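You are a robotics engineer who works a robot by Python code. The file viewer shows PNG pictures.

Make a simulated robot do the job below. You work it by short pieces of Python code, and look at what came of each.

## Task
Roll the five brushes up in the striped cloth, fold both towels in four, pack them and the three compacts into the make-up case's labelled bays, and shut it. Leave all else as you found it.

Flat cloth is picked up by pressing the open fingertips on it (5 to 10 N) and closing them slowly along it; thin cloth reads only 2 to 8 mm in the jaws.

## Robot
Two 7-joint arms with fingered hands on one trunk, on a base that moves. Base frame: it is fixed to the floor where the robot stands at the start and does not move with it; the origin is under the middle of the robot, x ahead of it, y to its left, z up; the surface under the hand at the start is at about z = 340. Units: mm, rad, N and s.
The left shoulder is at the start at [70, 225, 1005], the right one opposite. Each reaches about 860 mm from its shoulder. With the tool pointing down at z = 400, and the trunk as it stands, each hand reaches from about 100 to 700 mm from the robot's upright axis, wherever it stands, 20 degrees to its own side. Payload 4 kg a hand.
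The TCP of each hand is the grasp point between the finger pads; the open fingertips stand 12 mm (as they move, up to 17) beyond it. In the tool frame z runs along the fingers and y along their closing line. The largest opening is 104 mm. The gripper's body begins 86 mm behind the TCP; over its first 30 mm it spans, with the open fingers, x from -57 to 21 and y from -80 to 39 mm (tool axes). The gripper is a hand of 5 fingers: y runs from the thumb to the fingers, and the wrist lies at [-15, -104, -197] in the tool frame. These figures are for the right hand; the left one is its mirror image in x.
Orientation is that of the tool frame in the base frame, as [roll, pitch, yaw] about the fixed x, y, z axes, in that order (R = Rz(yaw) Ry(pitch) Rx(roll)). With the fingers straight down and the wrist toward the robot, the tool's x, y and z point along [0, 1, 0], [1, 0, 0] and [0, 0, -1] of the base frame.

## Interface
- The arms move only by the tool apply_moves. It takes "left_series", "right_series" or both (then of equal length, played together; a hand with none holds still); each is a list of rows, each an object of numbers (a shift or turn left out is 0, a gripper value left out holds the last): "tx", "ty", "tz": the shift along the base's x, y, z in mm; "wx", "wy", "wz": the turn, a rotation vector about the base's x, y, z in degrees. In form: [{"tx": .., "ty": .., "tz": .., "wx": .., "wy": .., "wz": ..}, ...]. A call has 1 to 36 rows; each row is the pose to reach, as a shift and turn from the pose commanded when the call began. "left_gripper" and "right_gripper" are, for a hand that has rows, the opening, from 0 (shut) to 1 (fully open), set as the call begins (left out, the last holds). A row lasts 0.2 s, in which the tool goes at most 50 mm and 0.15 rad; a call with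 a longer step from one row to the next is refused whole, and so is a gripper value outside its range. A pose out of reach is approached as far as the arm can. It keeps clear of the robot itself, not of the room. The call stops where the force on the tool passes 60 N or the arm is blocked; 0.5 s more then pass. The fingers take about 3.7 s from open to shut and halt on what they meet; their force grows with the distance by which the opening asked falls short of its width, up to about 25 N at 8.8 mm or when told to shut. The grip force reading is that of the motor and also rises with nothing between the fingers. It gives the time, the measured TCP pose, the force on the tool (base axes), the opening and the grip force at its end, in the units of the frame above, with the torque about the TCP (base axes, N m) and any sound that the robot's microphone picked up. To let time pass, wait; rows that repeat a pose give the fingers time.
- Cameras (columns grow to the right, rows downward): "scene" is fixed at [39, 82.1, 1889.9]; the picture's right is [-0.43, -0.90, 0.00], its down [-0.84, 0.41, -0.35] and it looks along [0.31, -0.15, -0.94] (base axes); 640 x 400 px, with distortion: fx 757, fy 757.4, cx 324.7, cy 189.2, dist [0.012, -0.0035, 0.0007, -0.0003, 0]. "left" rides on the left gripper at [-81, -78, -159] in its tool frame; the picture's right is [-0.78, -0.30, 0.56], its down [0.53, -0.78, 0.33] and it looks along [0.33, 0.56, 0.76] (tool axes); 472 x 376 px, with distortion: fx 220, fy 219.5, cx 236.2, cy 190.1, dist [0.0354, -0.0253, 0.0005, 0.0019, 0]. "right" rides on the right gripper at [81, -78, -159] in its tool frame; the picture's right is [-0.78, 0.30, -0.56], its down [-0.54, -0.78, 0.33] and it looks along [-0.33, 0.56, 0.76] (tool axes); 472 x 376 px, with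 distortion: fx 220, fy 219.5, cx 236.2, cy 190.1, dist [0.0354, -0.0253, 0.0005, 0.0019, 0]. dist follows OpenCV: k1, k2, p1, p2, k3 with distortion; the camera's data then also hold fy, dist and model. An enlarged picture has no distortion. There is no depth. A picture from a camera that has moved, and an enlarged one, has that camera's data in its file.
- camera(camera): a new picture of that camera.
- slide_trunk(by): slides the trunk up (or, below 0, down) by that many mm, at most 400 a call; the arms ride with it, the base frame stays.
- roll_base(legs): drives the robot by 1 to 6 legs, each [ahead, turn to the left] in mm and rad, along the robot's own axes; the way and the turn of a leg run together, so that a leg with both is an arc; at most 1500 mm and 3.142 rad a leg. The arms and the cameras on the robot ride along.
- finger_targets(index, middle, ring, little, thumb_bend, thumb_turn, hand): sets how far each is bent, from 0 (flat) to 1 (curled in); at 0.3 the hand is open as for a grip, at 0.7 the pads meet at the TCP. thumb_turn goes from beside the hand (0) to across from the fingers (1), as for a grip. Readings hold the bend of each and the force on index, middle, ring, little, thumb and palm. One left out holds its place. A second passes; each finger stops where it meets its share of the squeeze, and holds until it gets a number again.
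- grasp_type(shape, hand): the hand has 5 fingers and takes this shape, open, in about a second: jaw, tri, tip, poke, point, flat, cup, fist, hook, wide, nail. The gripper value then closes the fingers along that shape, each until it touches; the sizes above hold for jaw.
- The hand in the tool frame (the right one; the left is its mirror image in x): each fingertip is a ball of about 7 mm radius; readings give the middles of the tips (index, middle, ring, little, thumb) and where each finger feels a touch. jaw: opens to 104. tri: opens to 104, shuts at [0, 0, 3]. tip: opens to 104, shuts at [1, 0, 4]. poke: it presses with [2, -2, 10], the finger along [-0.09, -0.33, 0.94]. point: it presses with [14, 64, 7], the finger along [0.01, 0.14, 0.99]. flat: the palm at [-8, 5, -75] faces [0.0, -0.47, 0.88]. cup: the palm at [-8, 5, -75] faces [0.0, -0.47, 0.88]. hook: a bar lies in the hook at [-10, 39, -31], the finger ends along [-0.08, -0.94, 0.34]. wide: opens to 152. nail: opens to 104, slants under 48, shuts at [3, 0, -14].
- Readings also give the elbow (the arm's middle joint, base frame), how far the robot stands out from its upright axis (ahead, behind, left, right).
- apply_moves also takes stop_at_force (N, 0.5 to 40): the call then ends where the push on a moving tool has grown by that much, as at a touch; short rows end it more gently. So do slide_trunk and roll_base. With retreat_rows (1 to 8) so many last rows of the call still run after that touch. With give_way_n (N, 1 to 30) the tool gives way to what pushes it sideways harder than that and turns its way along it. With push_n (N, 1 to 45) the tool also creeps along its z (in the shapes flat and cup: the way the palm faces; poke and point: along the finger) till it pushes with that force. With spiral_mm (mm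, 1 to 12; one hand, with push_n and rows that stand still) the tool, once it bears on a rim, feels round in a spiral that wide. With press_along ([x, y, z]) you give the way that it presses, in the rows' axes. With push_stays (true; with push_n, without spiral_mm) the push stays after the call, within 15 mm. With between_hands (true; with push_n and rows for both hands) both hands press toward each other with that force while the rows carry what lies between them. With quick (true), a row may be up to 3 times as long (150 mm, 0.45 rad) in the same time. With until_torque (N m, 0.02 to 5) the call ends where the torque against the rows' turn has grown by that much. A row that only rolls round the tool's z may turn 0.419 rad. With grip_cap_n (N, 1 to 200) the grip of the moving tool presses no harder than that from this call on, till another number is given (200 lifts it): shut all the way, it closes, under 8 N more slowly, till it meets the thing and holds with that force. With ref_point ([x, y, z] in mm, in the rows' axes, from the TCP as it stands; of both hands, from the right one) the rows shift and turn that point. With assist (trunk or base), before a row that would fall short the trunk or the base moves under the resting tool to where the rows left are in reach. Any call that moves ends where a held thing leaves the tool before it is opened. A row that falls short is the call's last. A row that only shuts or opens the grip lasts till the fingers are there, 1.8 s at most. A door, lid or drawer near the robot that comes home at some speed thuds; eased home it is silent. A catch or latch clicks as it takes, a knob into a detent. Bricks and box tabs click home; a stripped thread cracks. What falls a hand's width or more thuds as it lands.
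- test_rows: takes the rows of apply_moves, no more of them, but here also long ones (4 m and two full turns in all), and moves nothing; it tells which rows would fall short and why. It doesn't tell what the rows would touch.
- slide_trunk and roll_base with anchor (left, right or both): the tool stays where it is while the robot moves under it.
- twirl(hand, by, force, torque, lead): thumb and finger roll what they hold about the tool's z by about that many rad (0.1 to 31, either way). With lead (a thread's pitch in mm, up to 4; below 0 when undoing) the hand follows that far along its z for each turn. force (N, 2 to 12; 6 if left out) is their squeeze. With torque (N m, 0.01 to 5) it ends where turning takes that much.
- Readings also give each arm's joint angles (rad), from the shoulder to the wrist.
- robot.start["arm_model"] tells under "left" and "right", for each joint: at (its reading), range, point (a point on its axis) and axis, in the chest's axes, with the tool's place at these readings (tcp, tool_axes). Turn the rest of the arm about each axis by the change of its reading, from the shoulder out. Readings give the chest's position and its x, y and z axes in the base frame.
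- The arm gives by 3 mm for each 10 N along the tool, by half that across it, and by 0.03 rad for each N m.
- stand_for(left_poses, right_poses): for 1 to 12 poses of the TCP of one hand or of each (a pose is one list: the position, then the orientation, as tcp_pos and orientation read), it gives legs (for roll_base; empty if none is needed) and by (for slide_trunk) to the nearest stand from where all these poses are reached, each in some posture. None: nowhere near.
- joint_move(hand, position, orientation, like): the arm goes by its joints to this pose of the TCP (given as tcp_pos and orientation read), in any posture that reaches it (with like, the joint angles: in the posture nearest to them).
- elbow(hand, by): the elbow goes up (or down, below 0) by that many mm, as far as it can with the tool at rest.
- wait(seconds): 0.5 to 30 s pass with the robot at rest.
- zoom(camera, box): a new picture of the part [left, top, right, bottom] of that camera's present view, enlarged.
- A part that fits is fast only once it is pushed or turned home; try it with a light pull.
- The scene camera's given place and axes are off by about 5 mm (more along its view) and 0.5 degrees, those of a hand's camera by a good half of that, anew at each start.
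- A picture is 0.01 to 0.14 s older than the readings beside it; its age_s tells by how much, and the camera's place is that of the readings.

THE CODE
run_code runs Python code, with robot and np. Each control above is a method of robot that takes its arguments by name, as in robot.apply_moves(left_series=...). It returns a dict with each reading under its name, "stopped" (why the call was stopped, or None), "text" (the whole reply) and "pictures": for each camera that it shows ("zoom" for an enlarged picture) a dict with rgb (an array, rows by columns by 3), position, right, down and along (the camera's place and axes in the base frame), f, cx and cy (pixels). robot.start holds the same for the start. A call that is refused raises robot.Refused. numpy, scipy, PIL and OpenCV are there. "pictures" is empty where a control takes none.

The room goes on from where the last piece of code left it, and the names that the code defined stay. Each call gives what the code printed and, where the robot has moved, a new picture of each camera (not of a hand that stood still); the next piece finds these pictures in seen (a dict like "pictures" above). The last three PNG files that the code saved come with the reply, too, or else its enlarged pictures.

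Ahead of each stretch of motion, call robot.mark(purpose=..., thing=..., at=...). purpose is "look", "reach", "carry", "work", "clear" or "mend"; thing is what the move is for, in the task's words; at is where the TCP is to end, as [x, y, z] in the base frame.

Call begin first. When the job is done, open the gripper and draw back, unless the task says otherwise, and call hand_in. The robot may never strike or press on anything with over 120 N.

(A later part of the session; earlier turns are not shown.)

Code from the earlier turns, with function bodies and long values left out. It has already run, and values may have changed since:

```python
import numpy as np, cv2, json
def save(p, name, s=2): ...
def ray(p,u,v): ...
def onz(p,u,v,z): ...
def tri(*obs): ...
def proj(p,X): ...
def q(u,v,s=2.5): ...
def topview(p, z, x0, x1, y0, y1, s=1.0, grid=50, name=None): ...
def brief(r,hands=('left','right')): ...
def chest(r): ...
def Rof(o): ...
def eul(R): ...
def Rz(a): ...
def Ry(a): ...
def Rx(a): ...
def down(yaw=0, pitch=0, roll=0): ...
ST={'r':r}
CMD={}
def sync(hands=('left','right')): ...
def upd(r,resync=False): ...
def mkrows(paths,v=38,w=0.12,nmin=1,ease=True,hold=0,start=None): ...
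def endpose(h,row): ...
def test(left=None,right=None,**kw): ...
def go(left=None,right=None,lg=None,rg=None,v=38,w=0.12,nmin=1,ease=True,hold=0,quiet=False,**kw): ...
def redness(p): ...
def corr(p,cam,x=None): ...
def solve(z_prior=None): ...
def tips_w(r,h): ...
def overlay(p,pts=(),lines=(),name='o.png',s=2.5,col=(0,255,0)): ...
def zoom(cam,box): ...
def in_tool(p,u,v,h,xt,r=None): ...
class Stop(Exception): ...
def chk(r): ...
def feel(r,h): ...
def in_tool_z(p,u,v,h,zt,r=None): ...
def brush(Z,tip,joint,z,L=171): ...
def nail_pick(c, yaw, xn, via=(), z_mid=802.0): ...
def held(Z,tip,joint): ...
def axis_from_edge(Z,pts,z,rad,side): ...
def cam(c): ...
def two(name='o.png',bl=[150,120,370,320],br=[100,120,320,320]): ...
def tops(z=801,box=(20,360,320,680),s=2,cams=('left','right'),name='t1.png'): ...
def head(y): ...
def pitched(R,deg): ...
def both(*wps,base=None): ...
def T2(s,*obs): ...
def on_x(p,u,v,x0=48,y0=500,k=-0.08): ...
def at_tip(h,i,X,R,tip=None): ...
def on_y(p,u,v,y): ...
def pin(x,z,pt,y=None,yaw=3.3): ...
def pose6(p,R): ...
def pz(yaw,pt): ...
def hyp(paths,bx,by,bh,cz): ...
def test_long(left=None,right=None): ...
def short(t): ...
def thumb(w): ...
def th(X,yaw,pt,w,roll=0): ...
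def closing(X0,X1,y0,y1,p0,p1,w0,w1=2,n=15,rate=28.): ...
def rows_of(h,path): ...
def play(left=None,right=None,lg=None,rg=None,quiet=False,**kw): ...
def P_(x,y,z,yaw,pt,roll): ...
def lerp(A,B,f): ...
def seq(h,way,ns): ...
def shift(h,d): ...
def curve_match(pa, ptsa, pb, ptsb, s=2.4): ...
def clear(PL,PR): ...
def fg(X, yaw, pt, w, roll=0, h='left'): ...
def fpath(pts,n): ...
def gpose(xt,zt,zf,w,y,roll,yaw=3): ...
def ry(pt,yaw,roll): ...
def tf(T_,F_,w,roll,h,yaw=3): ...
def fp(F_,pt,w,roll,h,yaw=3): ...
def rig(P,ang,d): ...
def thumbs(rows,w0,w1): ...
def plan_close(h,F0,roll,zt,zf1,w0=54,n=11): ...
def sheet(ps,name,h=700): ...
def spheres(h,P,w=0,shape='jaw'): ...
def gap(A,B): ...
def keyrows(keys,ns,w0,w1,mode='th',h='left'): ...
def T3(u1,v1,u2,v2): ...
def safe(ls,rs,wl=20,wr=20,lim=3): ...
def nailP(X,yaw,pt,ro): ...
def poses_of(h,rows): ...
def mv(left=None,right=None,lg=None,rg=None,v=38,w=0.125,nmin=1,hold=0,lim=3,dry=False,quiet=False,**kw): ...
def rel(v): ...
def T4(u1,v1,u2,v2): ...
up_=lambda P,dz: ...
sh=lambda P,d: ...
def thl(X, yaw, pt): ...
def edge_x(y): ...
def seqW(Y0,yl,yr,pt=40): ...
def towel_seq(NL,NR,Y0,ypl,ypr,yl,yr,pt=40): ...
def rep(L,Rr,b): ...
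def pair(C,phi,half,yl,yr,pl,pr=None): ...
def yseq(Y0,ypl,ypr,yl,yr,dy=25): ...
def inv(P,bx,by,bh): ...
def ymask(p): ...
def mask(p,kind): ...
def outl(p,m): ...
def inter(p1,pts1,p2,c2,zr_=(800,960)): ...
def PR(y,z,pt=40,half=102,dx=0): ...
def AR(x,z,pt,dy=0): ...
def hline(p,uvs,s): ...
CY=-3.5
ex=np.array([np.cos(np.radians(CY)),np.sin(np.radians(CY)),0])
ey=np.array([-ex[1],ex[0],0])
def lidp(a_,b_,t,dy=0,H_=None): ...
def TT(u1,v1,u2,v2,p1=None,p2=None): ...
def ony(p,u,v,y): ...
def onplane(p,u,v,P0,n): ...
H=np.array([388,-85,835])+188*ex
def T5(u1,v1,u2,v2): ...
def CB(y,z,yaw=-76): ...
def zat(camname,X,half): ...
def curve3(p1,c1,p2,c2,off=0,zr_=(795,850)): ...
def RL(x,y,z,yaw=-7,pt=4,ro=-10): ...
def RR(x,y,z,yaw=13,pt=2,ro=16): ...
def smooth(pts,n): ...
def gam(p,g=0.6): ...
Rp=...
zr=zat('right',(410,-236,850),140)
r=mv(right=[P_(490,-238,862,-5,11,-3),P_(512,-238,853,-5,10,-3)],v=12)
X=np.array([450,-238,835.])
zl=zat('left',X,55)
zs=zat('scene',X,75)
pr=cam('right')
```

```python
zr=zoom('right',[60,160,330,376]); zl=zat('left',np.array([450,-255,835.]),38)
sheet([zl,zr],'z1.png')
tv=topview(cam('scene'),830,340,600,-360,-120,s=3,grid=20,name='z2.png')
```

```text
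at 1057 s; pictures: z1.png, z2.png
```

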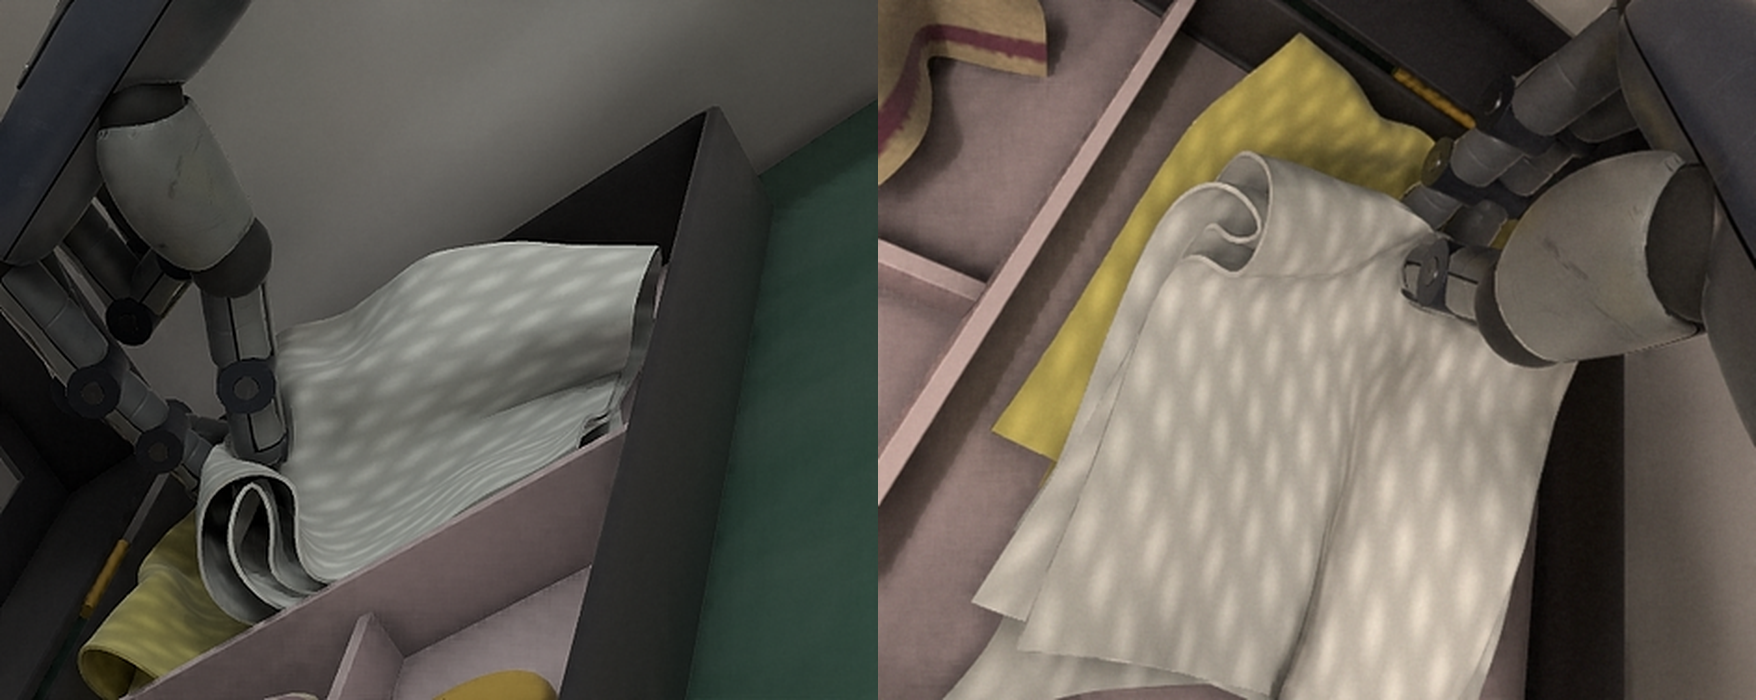

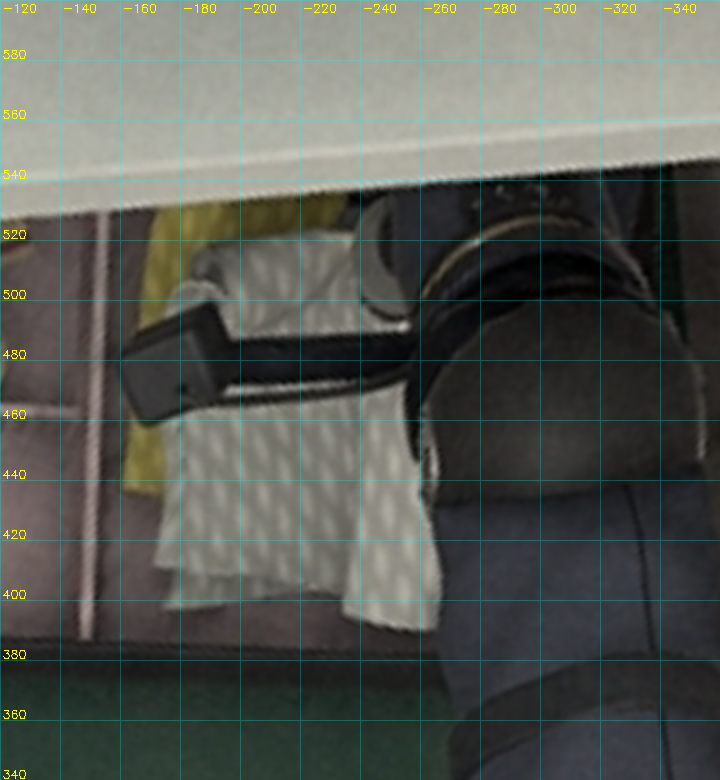

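```python
zl=zat('left',np.array([410,-260,835.]),24); zr=zat('scene',np.array([410,-250,835.]),40)
SH=sheet([gam(zl,0.8) if False else zl,zr],'z1.png'); print(SH)
```

```text
([1.8617021276595744, 1.7632241813602014], [878, 1128])
at 1057 s; pictures: none, as the robot has not moved
```

View /workdir/runs/start0/z1.png

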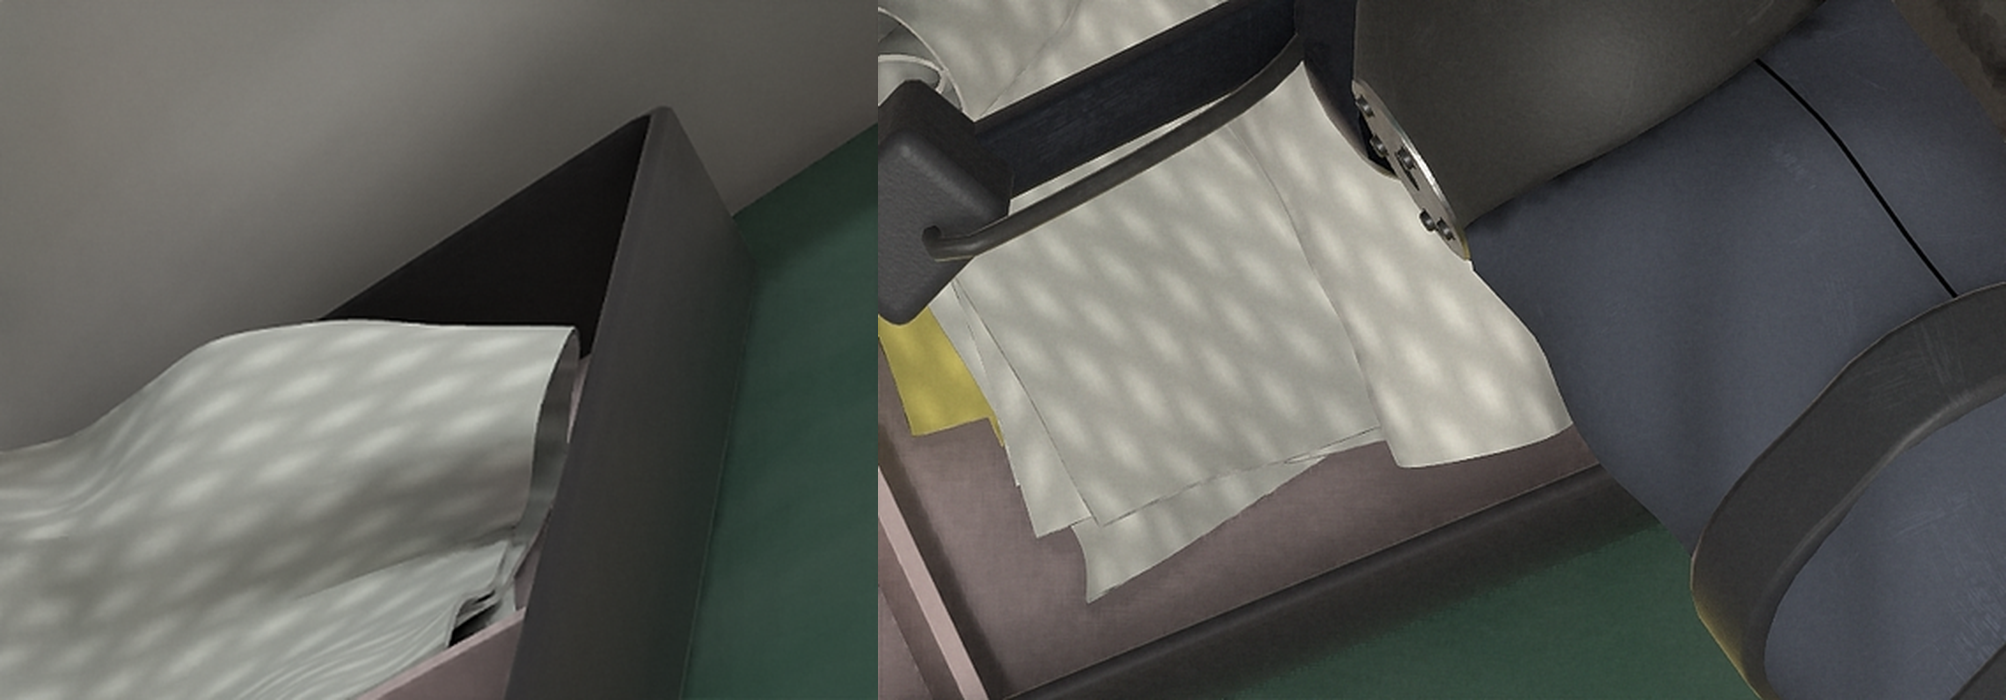

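```python
def onx(p,u,v,x):
    o,d=ray(p,u,v); return o+d*(x-o[0])/d[0]
def ony(p,u,v,y):
    o,d=ray(p,u,v); return o+d*(y-o[1])/d[1]
s1,s2=SH[0]
for (u,v) in [(575,328),(548,380),(533,470),(520,535),(460,600)]:
    print((u,v),[onx(zl,u/s1,v/s1,x).round(0) for x in (388,393,398,403)])
for (u,v) in [(1400,465),(1570,428),(1380,427),(1100,525),(1090,602),(1037,537),(1290,460)]:
    print((u,v),[onz(zr,(u-878)/s2,v/s2,z).round(0) for z in (810,825,840,855)])
for (u,v) in [(360,320),(220,338),(70,438)]:
    print((u,v),[ony(zl,u/s1,v/s1,y).round(0) for y in (-260,-280,-300)])
zr2=zoom('right',[130,250,300,376]); save(zr2,'z2.png')
```

```text
(575, 328) [array([ 388., -250.,  829.]), array([ 393., -272.,  822.]), array([ 398., -294.,  816.]), array([ 403., -317.,  809.])]
(548, 380) [array([ 388., -218.,  833.]), array([ 393., -239.,  827.]), array([ 398., -260.,  821.]), array([ 403., -281.,  814.])]
(533, 470) [array([ 388., -184.,  833.]), array([ 393., -204.,  827.]), array([ 398., -224.,  820.]), array([ 403., -244.,  814.])]
(520, 535) [array([ 388., -161.,  833.]), array([ 393., -179.,  827.]), array([ 398., -198.,  820.]), array([ 403., -217.,  814.])]
(460, 600) [array([ 388., -120.,  844.]), array([ 393., -137.,  837.]), array([ 398., -155.,  831.]), array([ 403., -172.,  825.])]
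(1400, 465) [array([ 402., -241.,  810.]), array([ 397., -236.,  825.]), array([ 392., -232.,  840.]), array([ 387., -227.,  855.])]
(1570, 428) [array([ 396., -271.,  810.]), array([ 391., -266.,  825.]), array([ 386., -262.,  840.]), array([ 381., -257.,  855.])]
(1380, 427) [array([ 410., -241.,  810.]), array([ 405., -236.,  825.]), array([ 400., -232.,  840.]), array([ 395., -228.,  855.])]
(1100, 525) [array([ 415., -188.,  810.]), array([ 409., -184.,  825.]), array([ 404., -180.,  840.]), array([ 399., -176.,  855.])]
(1090, 602) [array([ 402., -179.,  810.]), array([ 397., -176.,  825.]), array([ 392., -172.,  840.]), array([ 387., -169.,  855.])]
(1037, 537) [array([ 417., -176.,  810.]), array([ 412., -173.,  825.]), array([ 407., -169.,  840.]), array([ 401., -166.,  855.])]
(1290, 460) [array([ 411., -224.,  810.]), array([ 406., -219.,  825.]), array([ 401., -215.,  840.]), array([ 396., -211.,  855.])]
(360, 320) [array([ 418., -260.,  847.]), array([ 424., -280.,  842.]), array([ 429., -300.,  836.])]
(220, 338) [array([ 439., -260.,  857.]), array([ 445., -280.,  853.]), array([ 451., -300.,  848.])]
(70, 438) [array([ 470., -260.,  857.]), array([ 477., -280.,  852.]), array([ 485., -300.,  848.])]
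at 1057 s; pictures: z2.png
```

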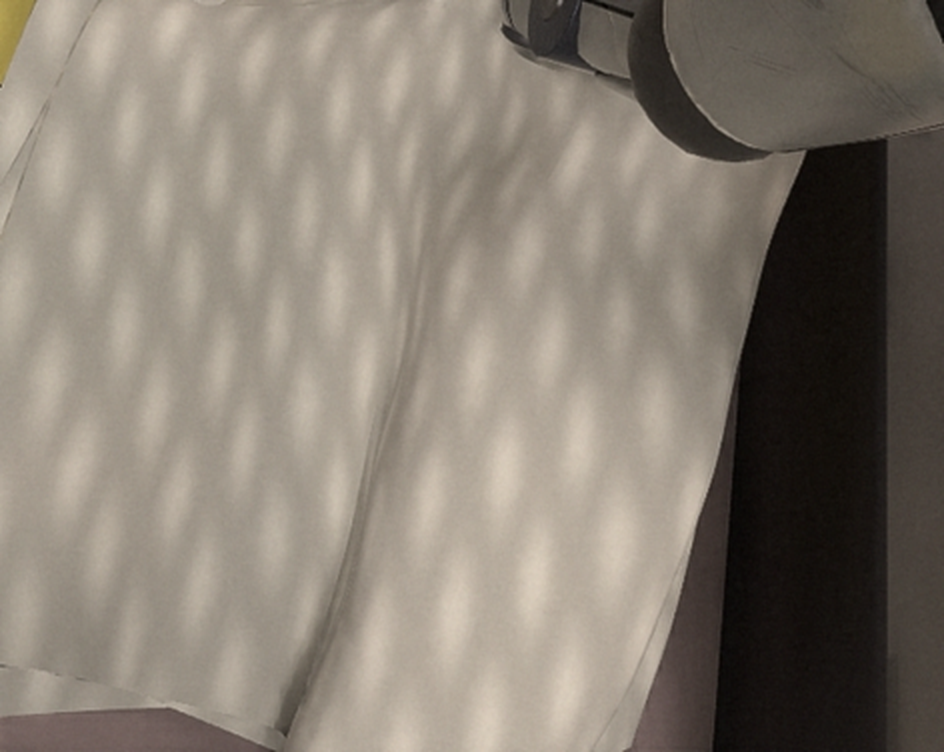

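```python
robot.mark(purpose='carry',thing='white towel',at=[530,-241,843])
r=mv(right=[P_(523,-240,849,-5,10,-3),P_(530,-241,843,-5,10,-4)],v=9)
feel(r,'right'); print(tips_w(r,'right'))
X=np.array([470,-250,835.])
zl=zat('left',X,45); zr=zoom('right',[60,160,330,376])
sheet([zl,zr],'z1.png')
```

```text
rows 4 gap 309 zmin {'right': 832} reach True
t 1059.3 stopped: None | base [-271.5, 167.9, -0.012] chest [-269.4, 168.0, 1185.7]
  right pos [528.9, -240.0, 842.9] ori [2.97, 0.074, 1.485] F [0.0, -1.8, 0.9] w 0.0 gf 17.7 elbow [101.0, -149.0, 1093.0]
  forces [0.1, 0.1, 0.0, 0.0, 0.0, 0.0] touch None w 0.0 gf 17.7
[[ 533.7 -235.1  839.7]
 [ 531.7 -250.8  839.8]
 [ 511.  -258.9  907.9]
 [ 509.4 -270.3  913.2]
 [ 519.1 -241.4  837.2]]
at 1059 s; pictures: scene, right, z1.png
```

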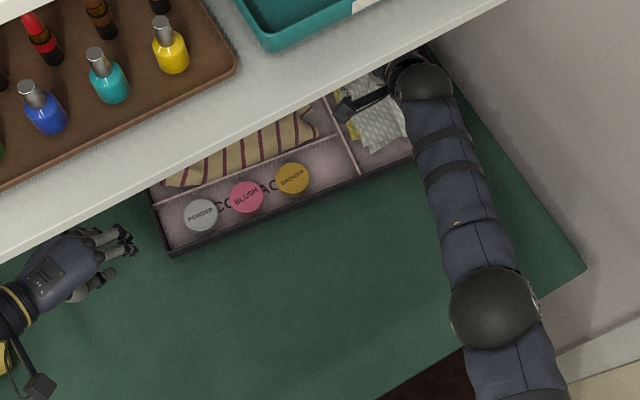

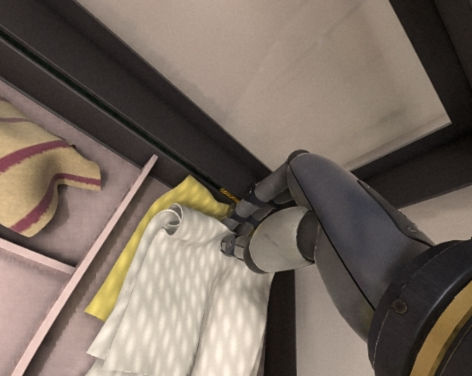

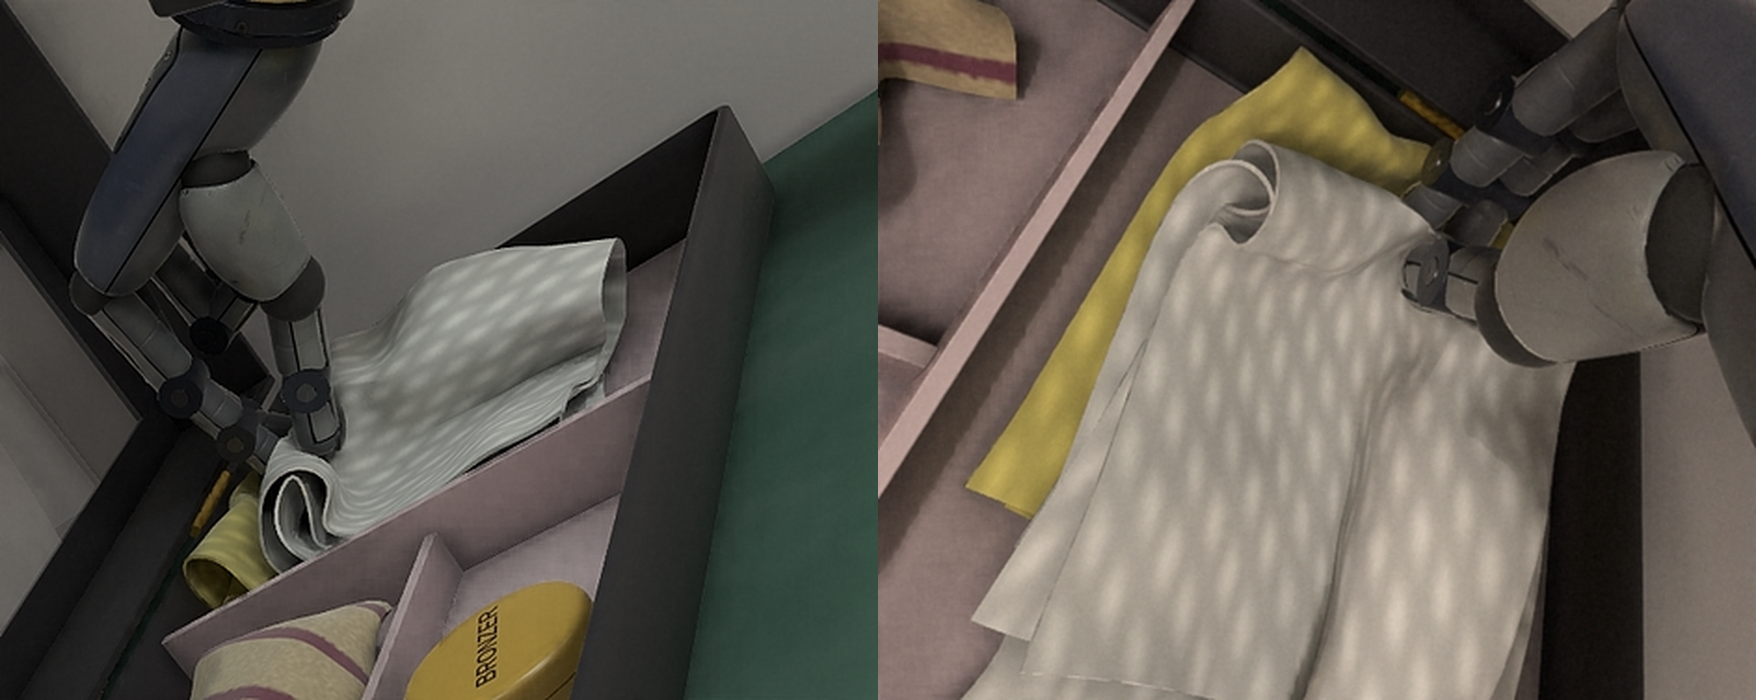

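```python
T0=tips_w(r,'right')[4].copy(); yaw=-5; ro=-4
keys=[(T0,yaw,10,ro),(T0+[0,0,4],yaw,15,ro),(T0+[13,-1,10],yaw,20,ro),(T0+[16,-1,23],yaw,22,ro),(T0+[4,2,50],yaw,22,ro),(T0+[-30,12,72],yaw,22,ro)]
rows,ws=keyrows(keys,[2,2,1,1,1],0,14)
for P,w_ in zip(rows,ws):
    S_=spheres('right',P,w_); i=np.argmax(S_[:,0]+S_[:,3]); low=S_[S_[:,2]<850]
    print(P[0].round(0),round(w_),'maxx',(S_[i,0]+S_[i,3]).round(0),'at z',S_[i,2].round(0),'low maxx',(low[:,0]+low[:,3]).max().round(0) if len(low) else None)
print(robot.test_rows(right_series=rows_of('right',rows))['text'][:400])
```

```text
[ 529. -242.  844.] 6 maxx 562.0 at z 885.0 low maxx 547.0
[ 531. -242.  848.] 11 maxx 565.0 at z 889.0 low maxx 553.0
[ 539. -243.  852.] 14 maxx 571.0 at z 895.0 low maxx 533.0
[ 545. -243.  855.] 14 maxx 576.0 at z 899.0 low maxx 540.0
[ 548. -243.  869.] 14 maxx 577.0 at z 913.0 low maxx None
[ 536. -240.  896.] 14 maxx 565.0 at z 940.0 low maxx None
[ 502. -230.  918.] 14 maxx 531.0 at z 962.0 low maxx None
every row is in reach
right fingertips at the last pose, as now bent (base frame): [[508.0, -225.0, 915.0], [506.0, -241.0, 915.0], [471.0, -248.0, 978.0], [469.0, -260.0, 983.0], [493.0, -232.0, 910.0]]
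at 1059 s; pictures: scene
```

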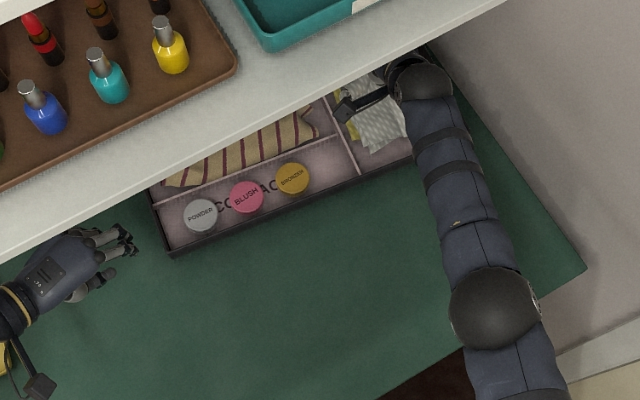

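```python
robot.mark(purpose='clear',thing='white towel',at=[502,-230,918])
r=play(right=rows,rg=14/104)
feel(r,'right')
X=np.array([470,-250,830.])
zl=zat('left',X,45); zr=zat('right',np.array([480,-240,825.]),95)
sheet([zl,zr],'z1.png')
```

```text
t 1061.4 stopped: None | base [-271.5, 167.9, -0.012] chest [-268.7, 168.1, 1185.7]
  right pos [502.6, -230.9, 917.4] ori [2.758, 0.073, 1.482] F [-0.1, -2.0, 0.8] w 16.5 gf 0.0 elbow [28.0, -204.1, 999.0]
  forces [0.1, 0.0, 0.1, 0.0, 0.0, 0.1] touch None w 16.5 gf 0.0
at 1061 s; pictures: scene, right, z1.png
```

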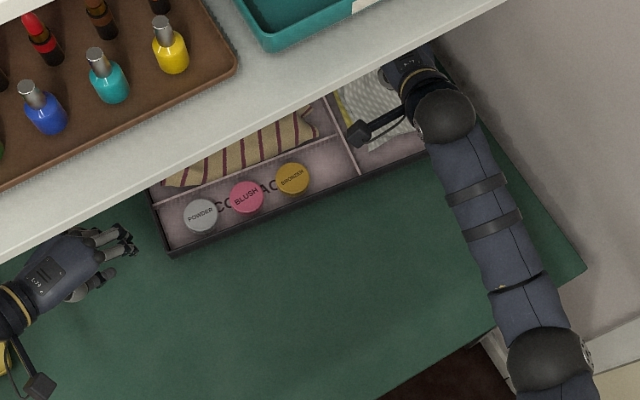

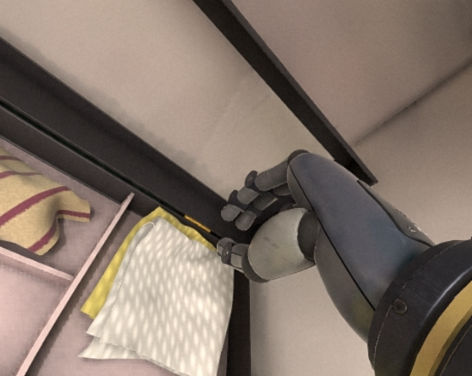

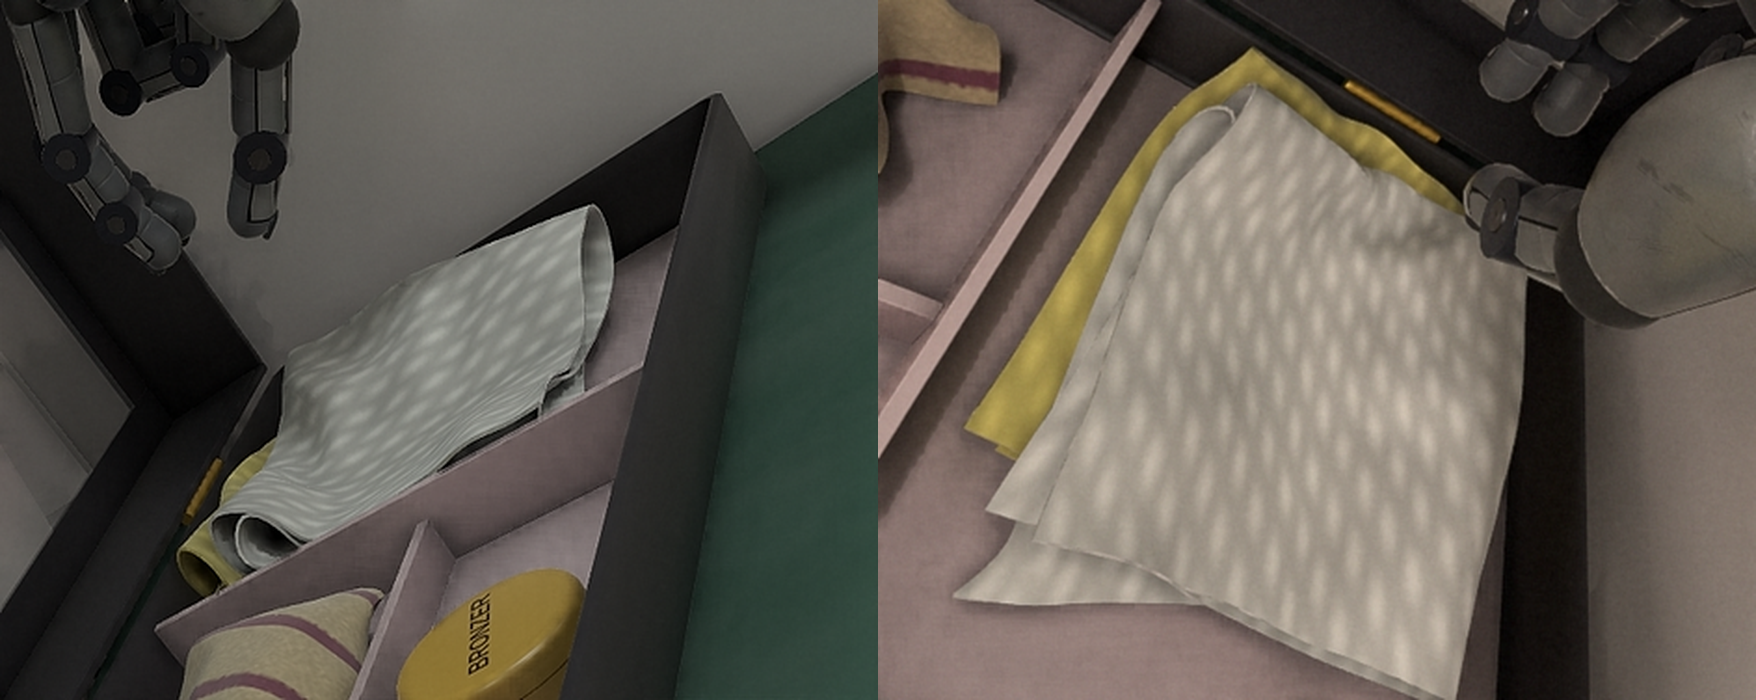

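```python
zl=zat('left',np.array([470,-290,830.]),34); zr=zoom('right',[130,215,300,376])
SH=sheet([zl,zr],'z1.png'); print(SH)
zs=zat('scene',np.array([450,-280,830.]),50); save(zs,'z2.png')
```

```text
([1.8617021276595744, 1.8617021276595744], [878, 878])
at 1061 s; pictures: z1.png, z2.png
```

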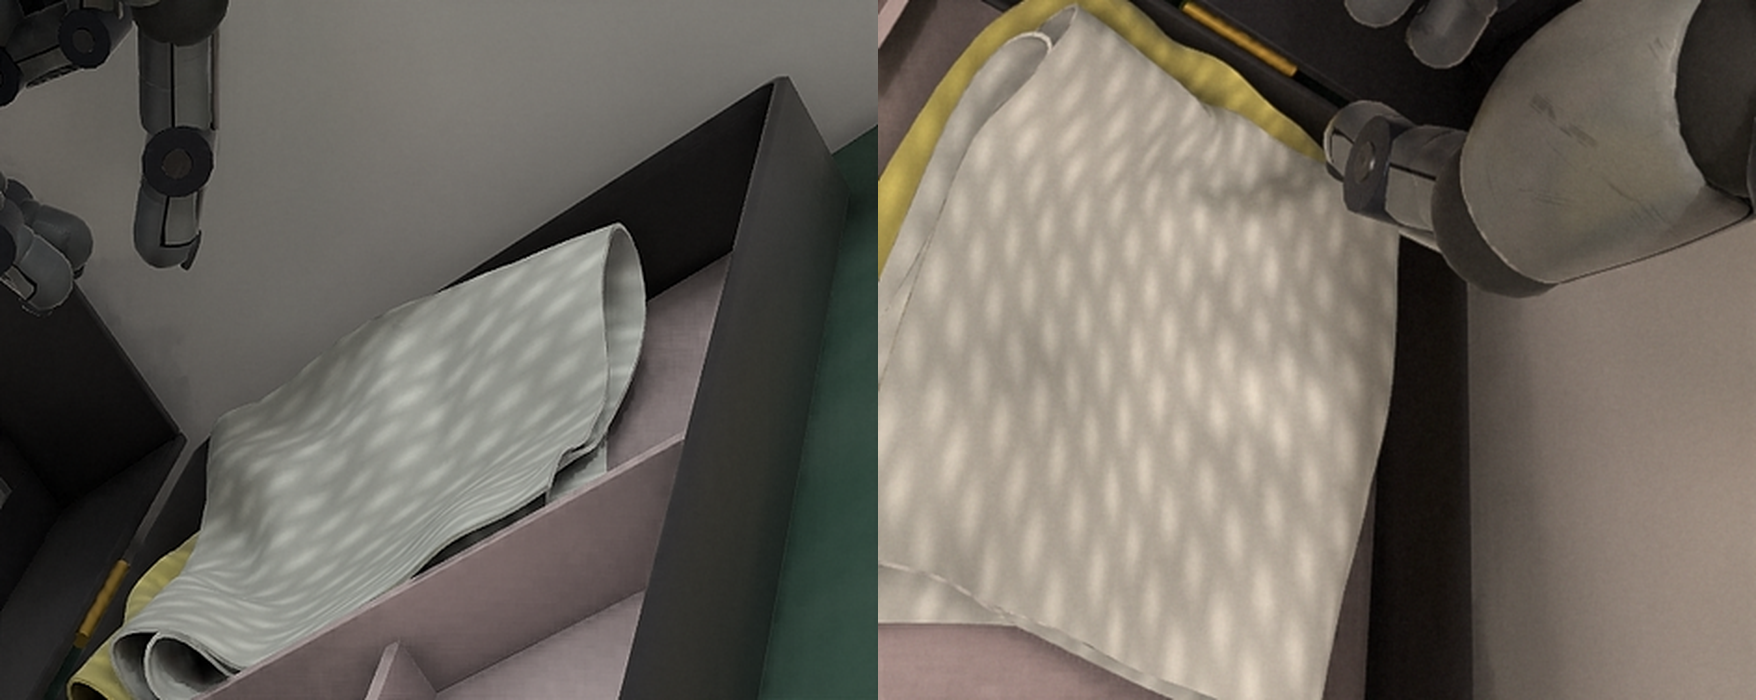

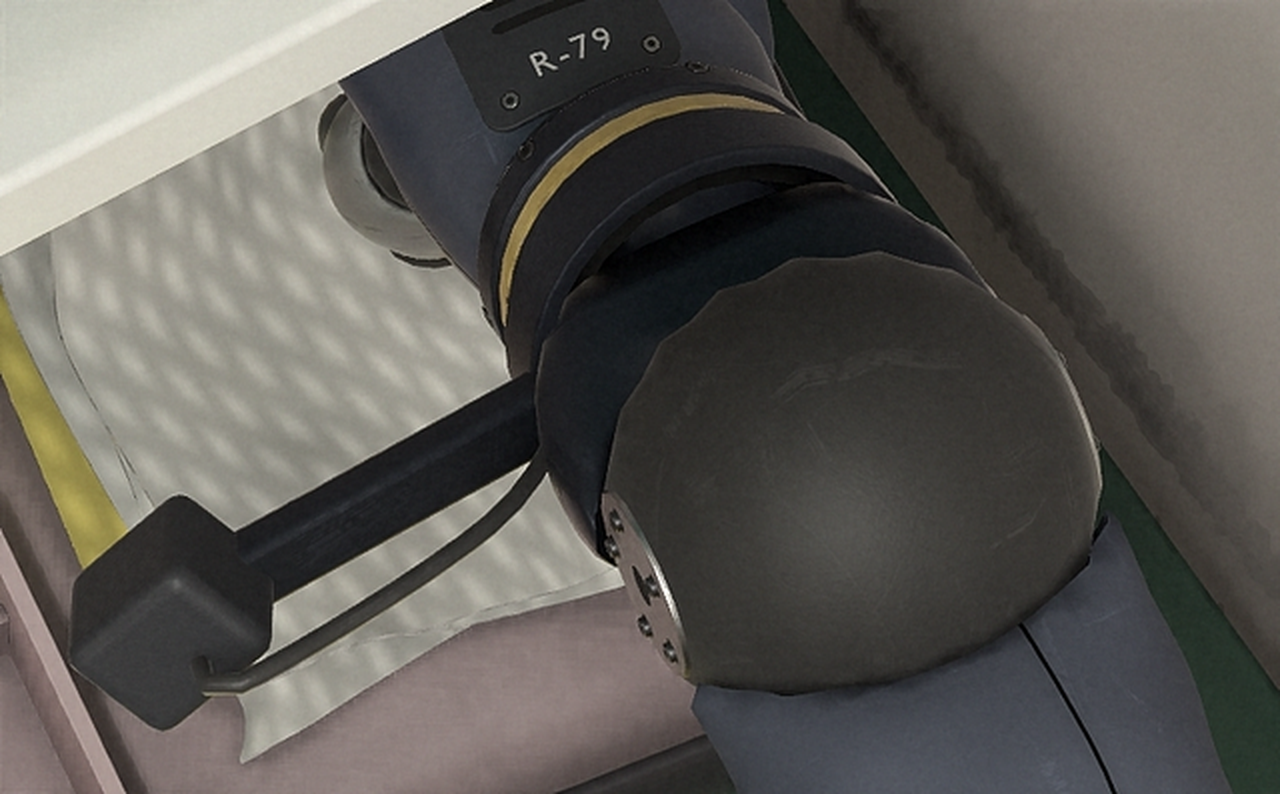

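```python
s1,s2=SH[0]
print('right cam', np.round(zr['position']))
for (u,v) in [(1398,240),(1392,400),(1360,530),(1322,695),(1471,500),(1368,600)]:
    print((u,v),[onz(zr,(u-878)/s2,v/s2,z).round(0) for z in (803.5,820,834.5,850)])
for (u,v) in [(615,226),(440,292),(380,318),(230,410),(775,85),(180,437)]:
    print((u,v),[ony(zl,u/s1,v/s1,y).round(0) for y in (-290,-305,-320,-331)])
pr=cam('right')
tv=topview(pr,825,360,600,-360,-130,s=3,grid=20,name='z2.png')
```

```text
right cam [ 379. -131. 1028.]
(1398, 240) [array([ 554., -334.,  804.]), array([ 541., -319.,  820.]), array([ 530., -306.,  834.]), array([ 518., -292.,  850.])]
(1392, 400) [array([ 502., -333.,  804.]), array([ 492., -318.,  820.]), array([ 485., -305.,  834.]), array([ 476., -291.,  850.])]
(1360, 530) [array([ 466., -322.,  804.]), array([ 459., -308.,  820.]), array([ 454., -296.,  834.]), array([ 448., -283.,  850.])]
(1322, 695) [array([ 430., -313.,  804.]), array([ 426., -299.,  820.]), array([ 423., -288.,  834.]), array([ 420., -275.,  850.])]
(1471, 500) [array([ 482., -365.,  804.]), array([ 475., -348.,  820.]), array([ 468., -333.,  834.]), array([ 461., -317.,  850.])]
(1368, 600) [array([ 451., -326.,  804.]), array([ 446., -312.,  820.]), array([ 441., -299.,  834.]), array([ 436., -286.,  850.])]
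(615, 226) [array([ 417., -290.,  833.]), array([ 421., -305.,  829.]), array([ 425., -320.,  825.]), array([ 428., -331.,  822.])]
(440, 292) [array([ 462., -290.,  843.]), array([ 467., -305.,  839.]), array([ 472., -320.,  835.]), array([ 475., -331.,  833.])]
(380, 318) [array([ 479., -290.,  846.]), array([ 484., -305.,  842.]), array([ 489., -320.,  839.]), array([ 493., -331.,  836.])]
(230, 410) [array([ 527., -290.,  847.]), array([ 534., -305.,  844.]), array([ 540., -320.,  840.]), array([ 545., -331.,  837.])]
(775, 85) [array([ 371., -290.,  841.]), array([ 374., -305.,  837.]), array([ 376., -320.,  833.]), array([ 378., -331.,  830.])]
(180, 437) [array([ 544., -290.,  849.]), array([ 551., -305.,  845.]), array([ 558., -320.,  842.]), array([ 563., -331.,  839.])]
at 1061 s; pictures: z2.png
```

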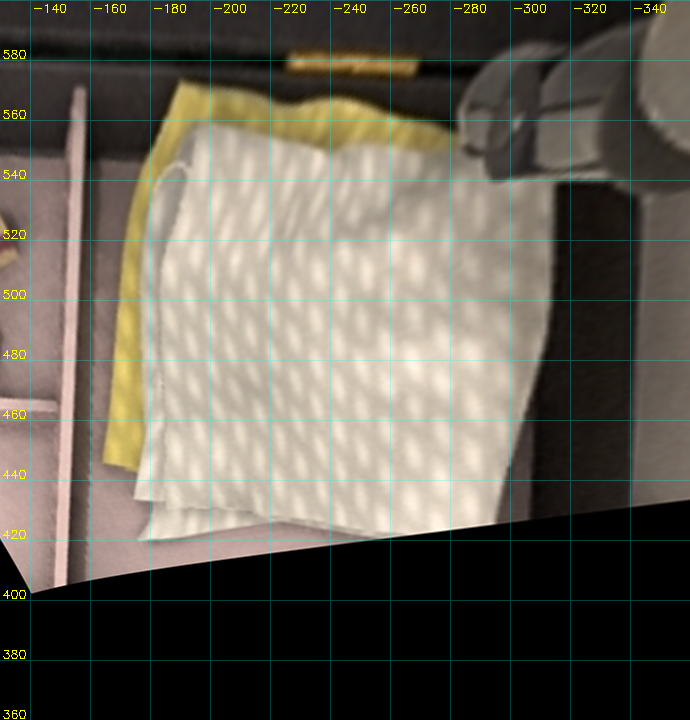

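```python
Xc=np.array([555,-190,832.])
zl=zat('left',Xc,22); zr=zat('right',Xc,45)
S=sheet([zl,zr],'z1.png'); print(S)
pl=cam('left'); save(zoom('left',[0,100,345,376]),'z2.png')
```

```text
([1.8617021276595744, 1.8617021276595744], [878, 878])
at 1061 s; pictures: z1.png, z2.png
```

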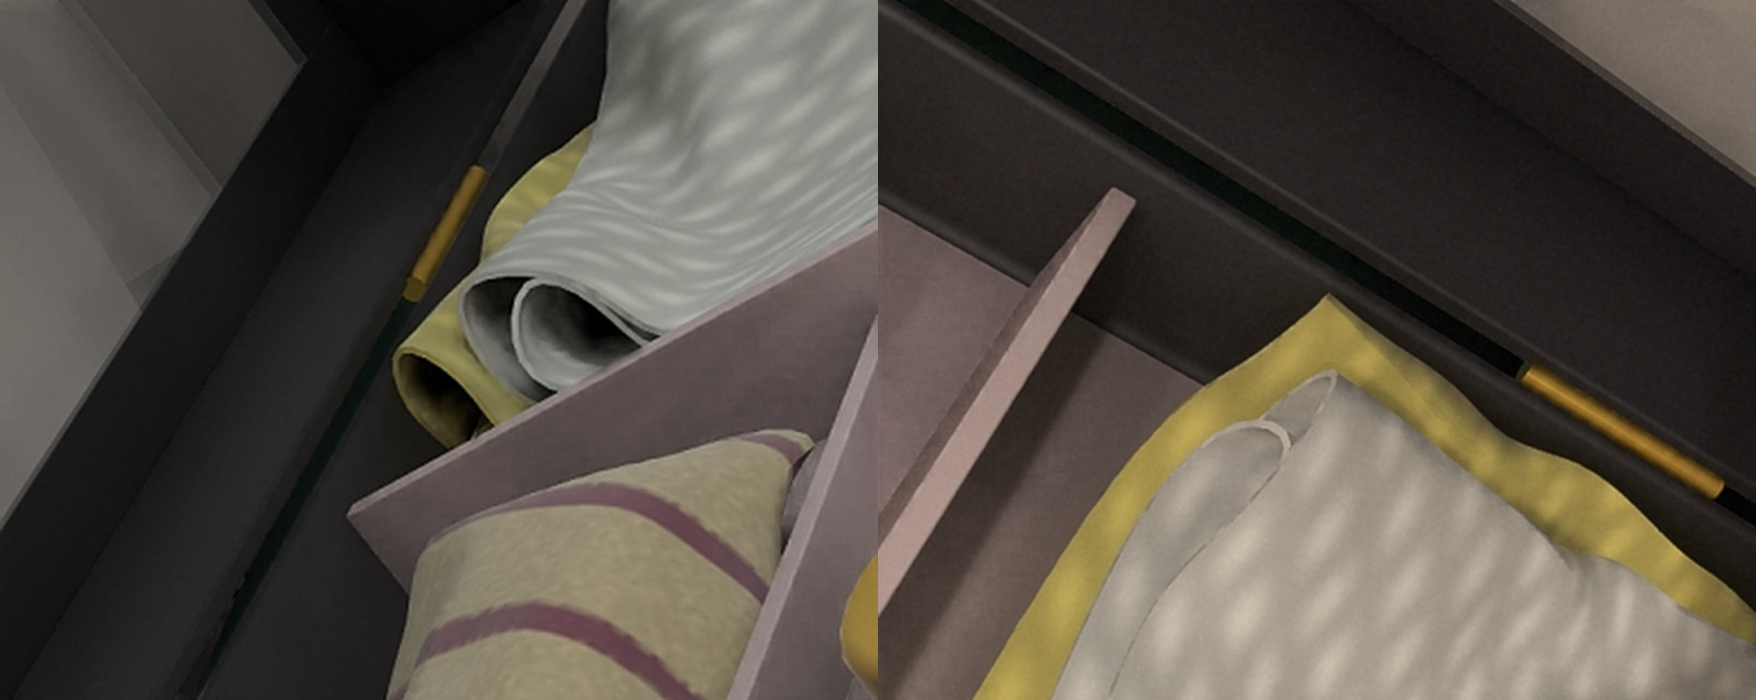

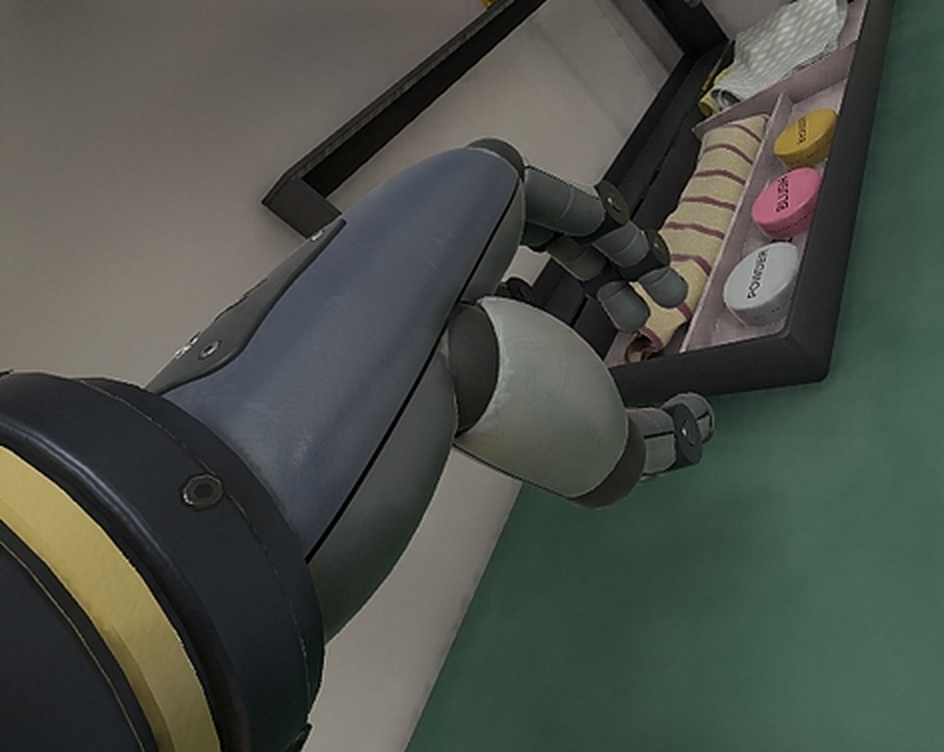

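```python
print(TT(412,291,1525,371), TT(478,172,1720,490), TT(350,513,1118,190),TT(405,350,1329,297))
print('H',H,'ex',ex,'ey',ey,'CY',CY)
Xt=np.array([572,-96,1030.])
zl=zat('left',Xt,30)
pr=cam('right'); print(proj(pr,Xt))
save(zl,'z1.png'); save(cam('left'),'z2.png')
```

```text
Traceback (most recent call last):
  File "code516", line 1, in <module>
    print(TT(412,291,1525,371), TT(478,172,1720,490), TT(350,513,1118,190),TT(405,350,1329,297))
          ~~^^^^^^^^^^^^^^^^^^
  File "code438", line 3, in TT
    X,e=tri((p1 or zl,*q(u1,v1,S)),(p2 or zr,*q(u2-878,v2,S))); return X.round(1),e
                       ~^^^^^^^^^
  File "code2", line 30, in q
    def q(u,v,s=2.5): return ((u+.5)/s-.5,(v+.5)/s-.5)
                              ~~~~~~^~
TypeError: unsupported operand type(s) for /: 'float' and 'tuple'
at 1061 s; pictures: none, as the robot has not moved
```

```python
S=700/376
print(TT(412,291,1525,371), TT(478,172,1720,490), TT(350,513,1118,190),TT(405,350,1329,297))
print('H',H,'ex',ex,'ey',ey,'CY',CY)
Xt=np.array([572,-96,1030.])
zl=zat('left',Xt,30)
pr=cam('right'); print(proj(pr,Xt))
save(zl,'z1.png'); save(cam('left'),'z2.png')
```

```text
(array([ 571.1, -222.6,  833.4]), [0.0, 0.0]) (array([ 568.1, -262.6,  834.3]), [0.2, 0.2]) (array([ 568. , -156. ,  826.9]), [0.4, 0.4]) (array([ 560. , -187.7,  836.4]), [1.0, 1.0])
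H [575.6 -96.5 835. ] ex [ 1.  -0.1  0. ] ey [0.1 1.  0. ] CY -3.5
[[197.  -50.9]]
at 1061 s; pictures: z1.png, z2.png
```

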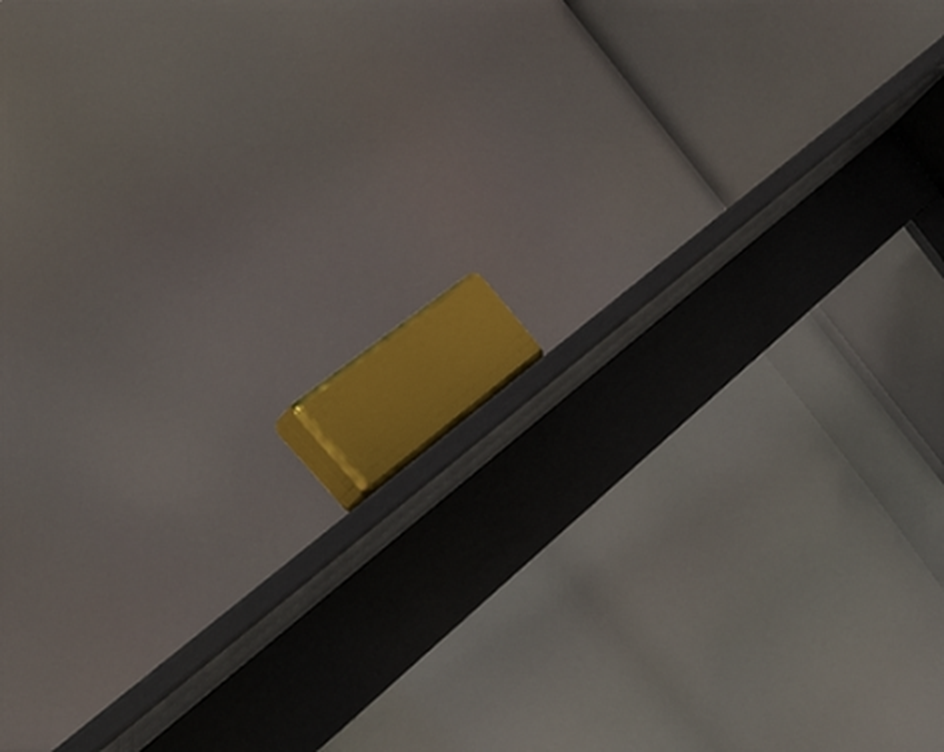

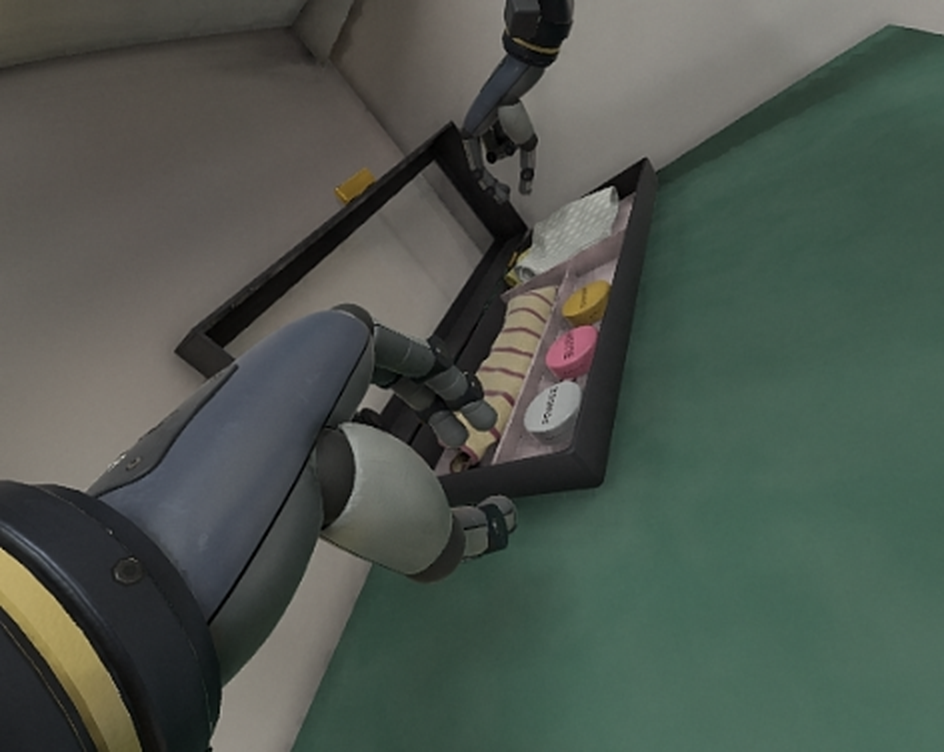

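```python
for nm,(u,v),ys in [('near top front',(297,405),(-56,-66,-76)),('near top back',(277,428),(-56,-66,-76)),('far top',(475,272),(-116,-126,-136)),('near bottom',(365,490),(-56,-66,-76)),('far bottom',(543,352),(-116,-126,-136))]:
    print(nm,[ony(zl,*q(u,v,2),y).round(0) for y in ys])
r0=ST['r']; print(tips_w(r0,'left'))
```

```text
near top front [array([ 572.,  -56., 1042.]), array([ 580.,  -66., 1043.]), array([ 588.,  -76., 1044.])]
near top back [array([ 578.,  -56., 1042.]), array([ 586.,  -66., 1043.]), array([ 595.,  -76., 1044.])]
far top [array([ 572., -116., 1042.]), array([ 580., -126., 1043.]), array([ 587., -136., 1044.])]
near bottom [array([ 573.,  -56., 1027.]), array([ 581.,  -66., 1027.]), array([ 589.,  -76., 1028.])]
far bottom [array([ 572., -116., 1026.]), array([ 579., -126., 1027.]), array([ 587., -136., 1027.])]
[[394.8 192.4 905.1]
 [410.3 198.7 904.7]
 [405.8 255.2 942. ]
 [413.5 263.9 947.7]
 [387.7 231.9 883.2]]
at 1061 s; pictures: none, as the robot has not moved
```

```python
CY=-2.5; ex=np.array([np.cos(np.radians(CY)),np.sin(np.radians(CY)),0]); ey=np.array([-ex[1],ex[0],0]); H=np.array([575.,-95.,834.5])
arc=[(90,25,22,191),(80,31,22,191),(70,39,22,191),(60,48,22,192),(45,55,60,195),(30,55,72,197),(15,55,82,198),(0,55,82,199)]
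PA=[th(lidp(a_,-7.5,t),CY,p_,w_) for t,p_,w_,a_ in arc]
way=[P_(520,-150,1000,-3,28,-1),P_(535,-100,1058,CY,35,0),P_(574,-95,1064,CY,35,0)]
print(test_long(right=way+PA))
for P,(t,p_,w_,a_) in zip(PA,arc):
    S_=spheres('right',P,w_); print(t,P[0].round(0),'top',(S_[:,2]+S_[:,3]).max().round(0),'low',(S_[:,2]-S_[:,3]).min().round(0),'gap',round(gap(spheres('left',CMD['left'],30),S_)))
SL=spheres('left',CMD['left'],30); print('left hand min y',(SL[:,1]-SL[:,3]).min(), SL[np.argmin(SL[:,1]-SL[:,3])])
```

```text
every row is in reach
90 [ 583.  -95. 1036.] top 1221.0 low 1019.0 gap 259
80 [ 549.  -94. 1034.] top 1199.0 low 1014.0 gap 241
70 [ 515.  -92. 1026.] top 1163.0 low 1005.0 gap 223
60 [ 483.  -91. 1013.] top 1118.0 low 990.0 gap 211
45 [ 451.  -90. 1000.] top 1093.0 low 960.0 gap 211
30 [423. -88. 964.] top 1058.0 low 920.0 gap 215
15 [407. -88. 920.] top 1014.0 low 872.0 gap 220
0 [402. -87. 869.] top 962.0 low 820.0 gap 224
left hand min y 185.99450723644247 [398.5 193.5 903.3   7.5]
at 1061 s; pictures: scene
```

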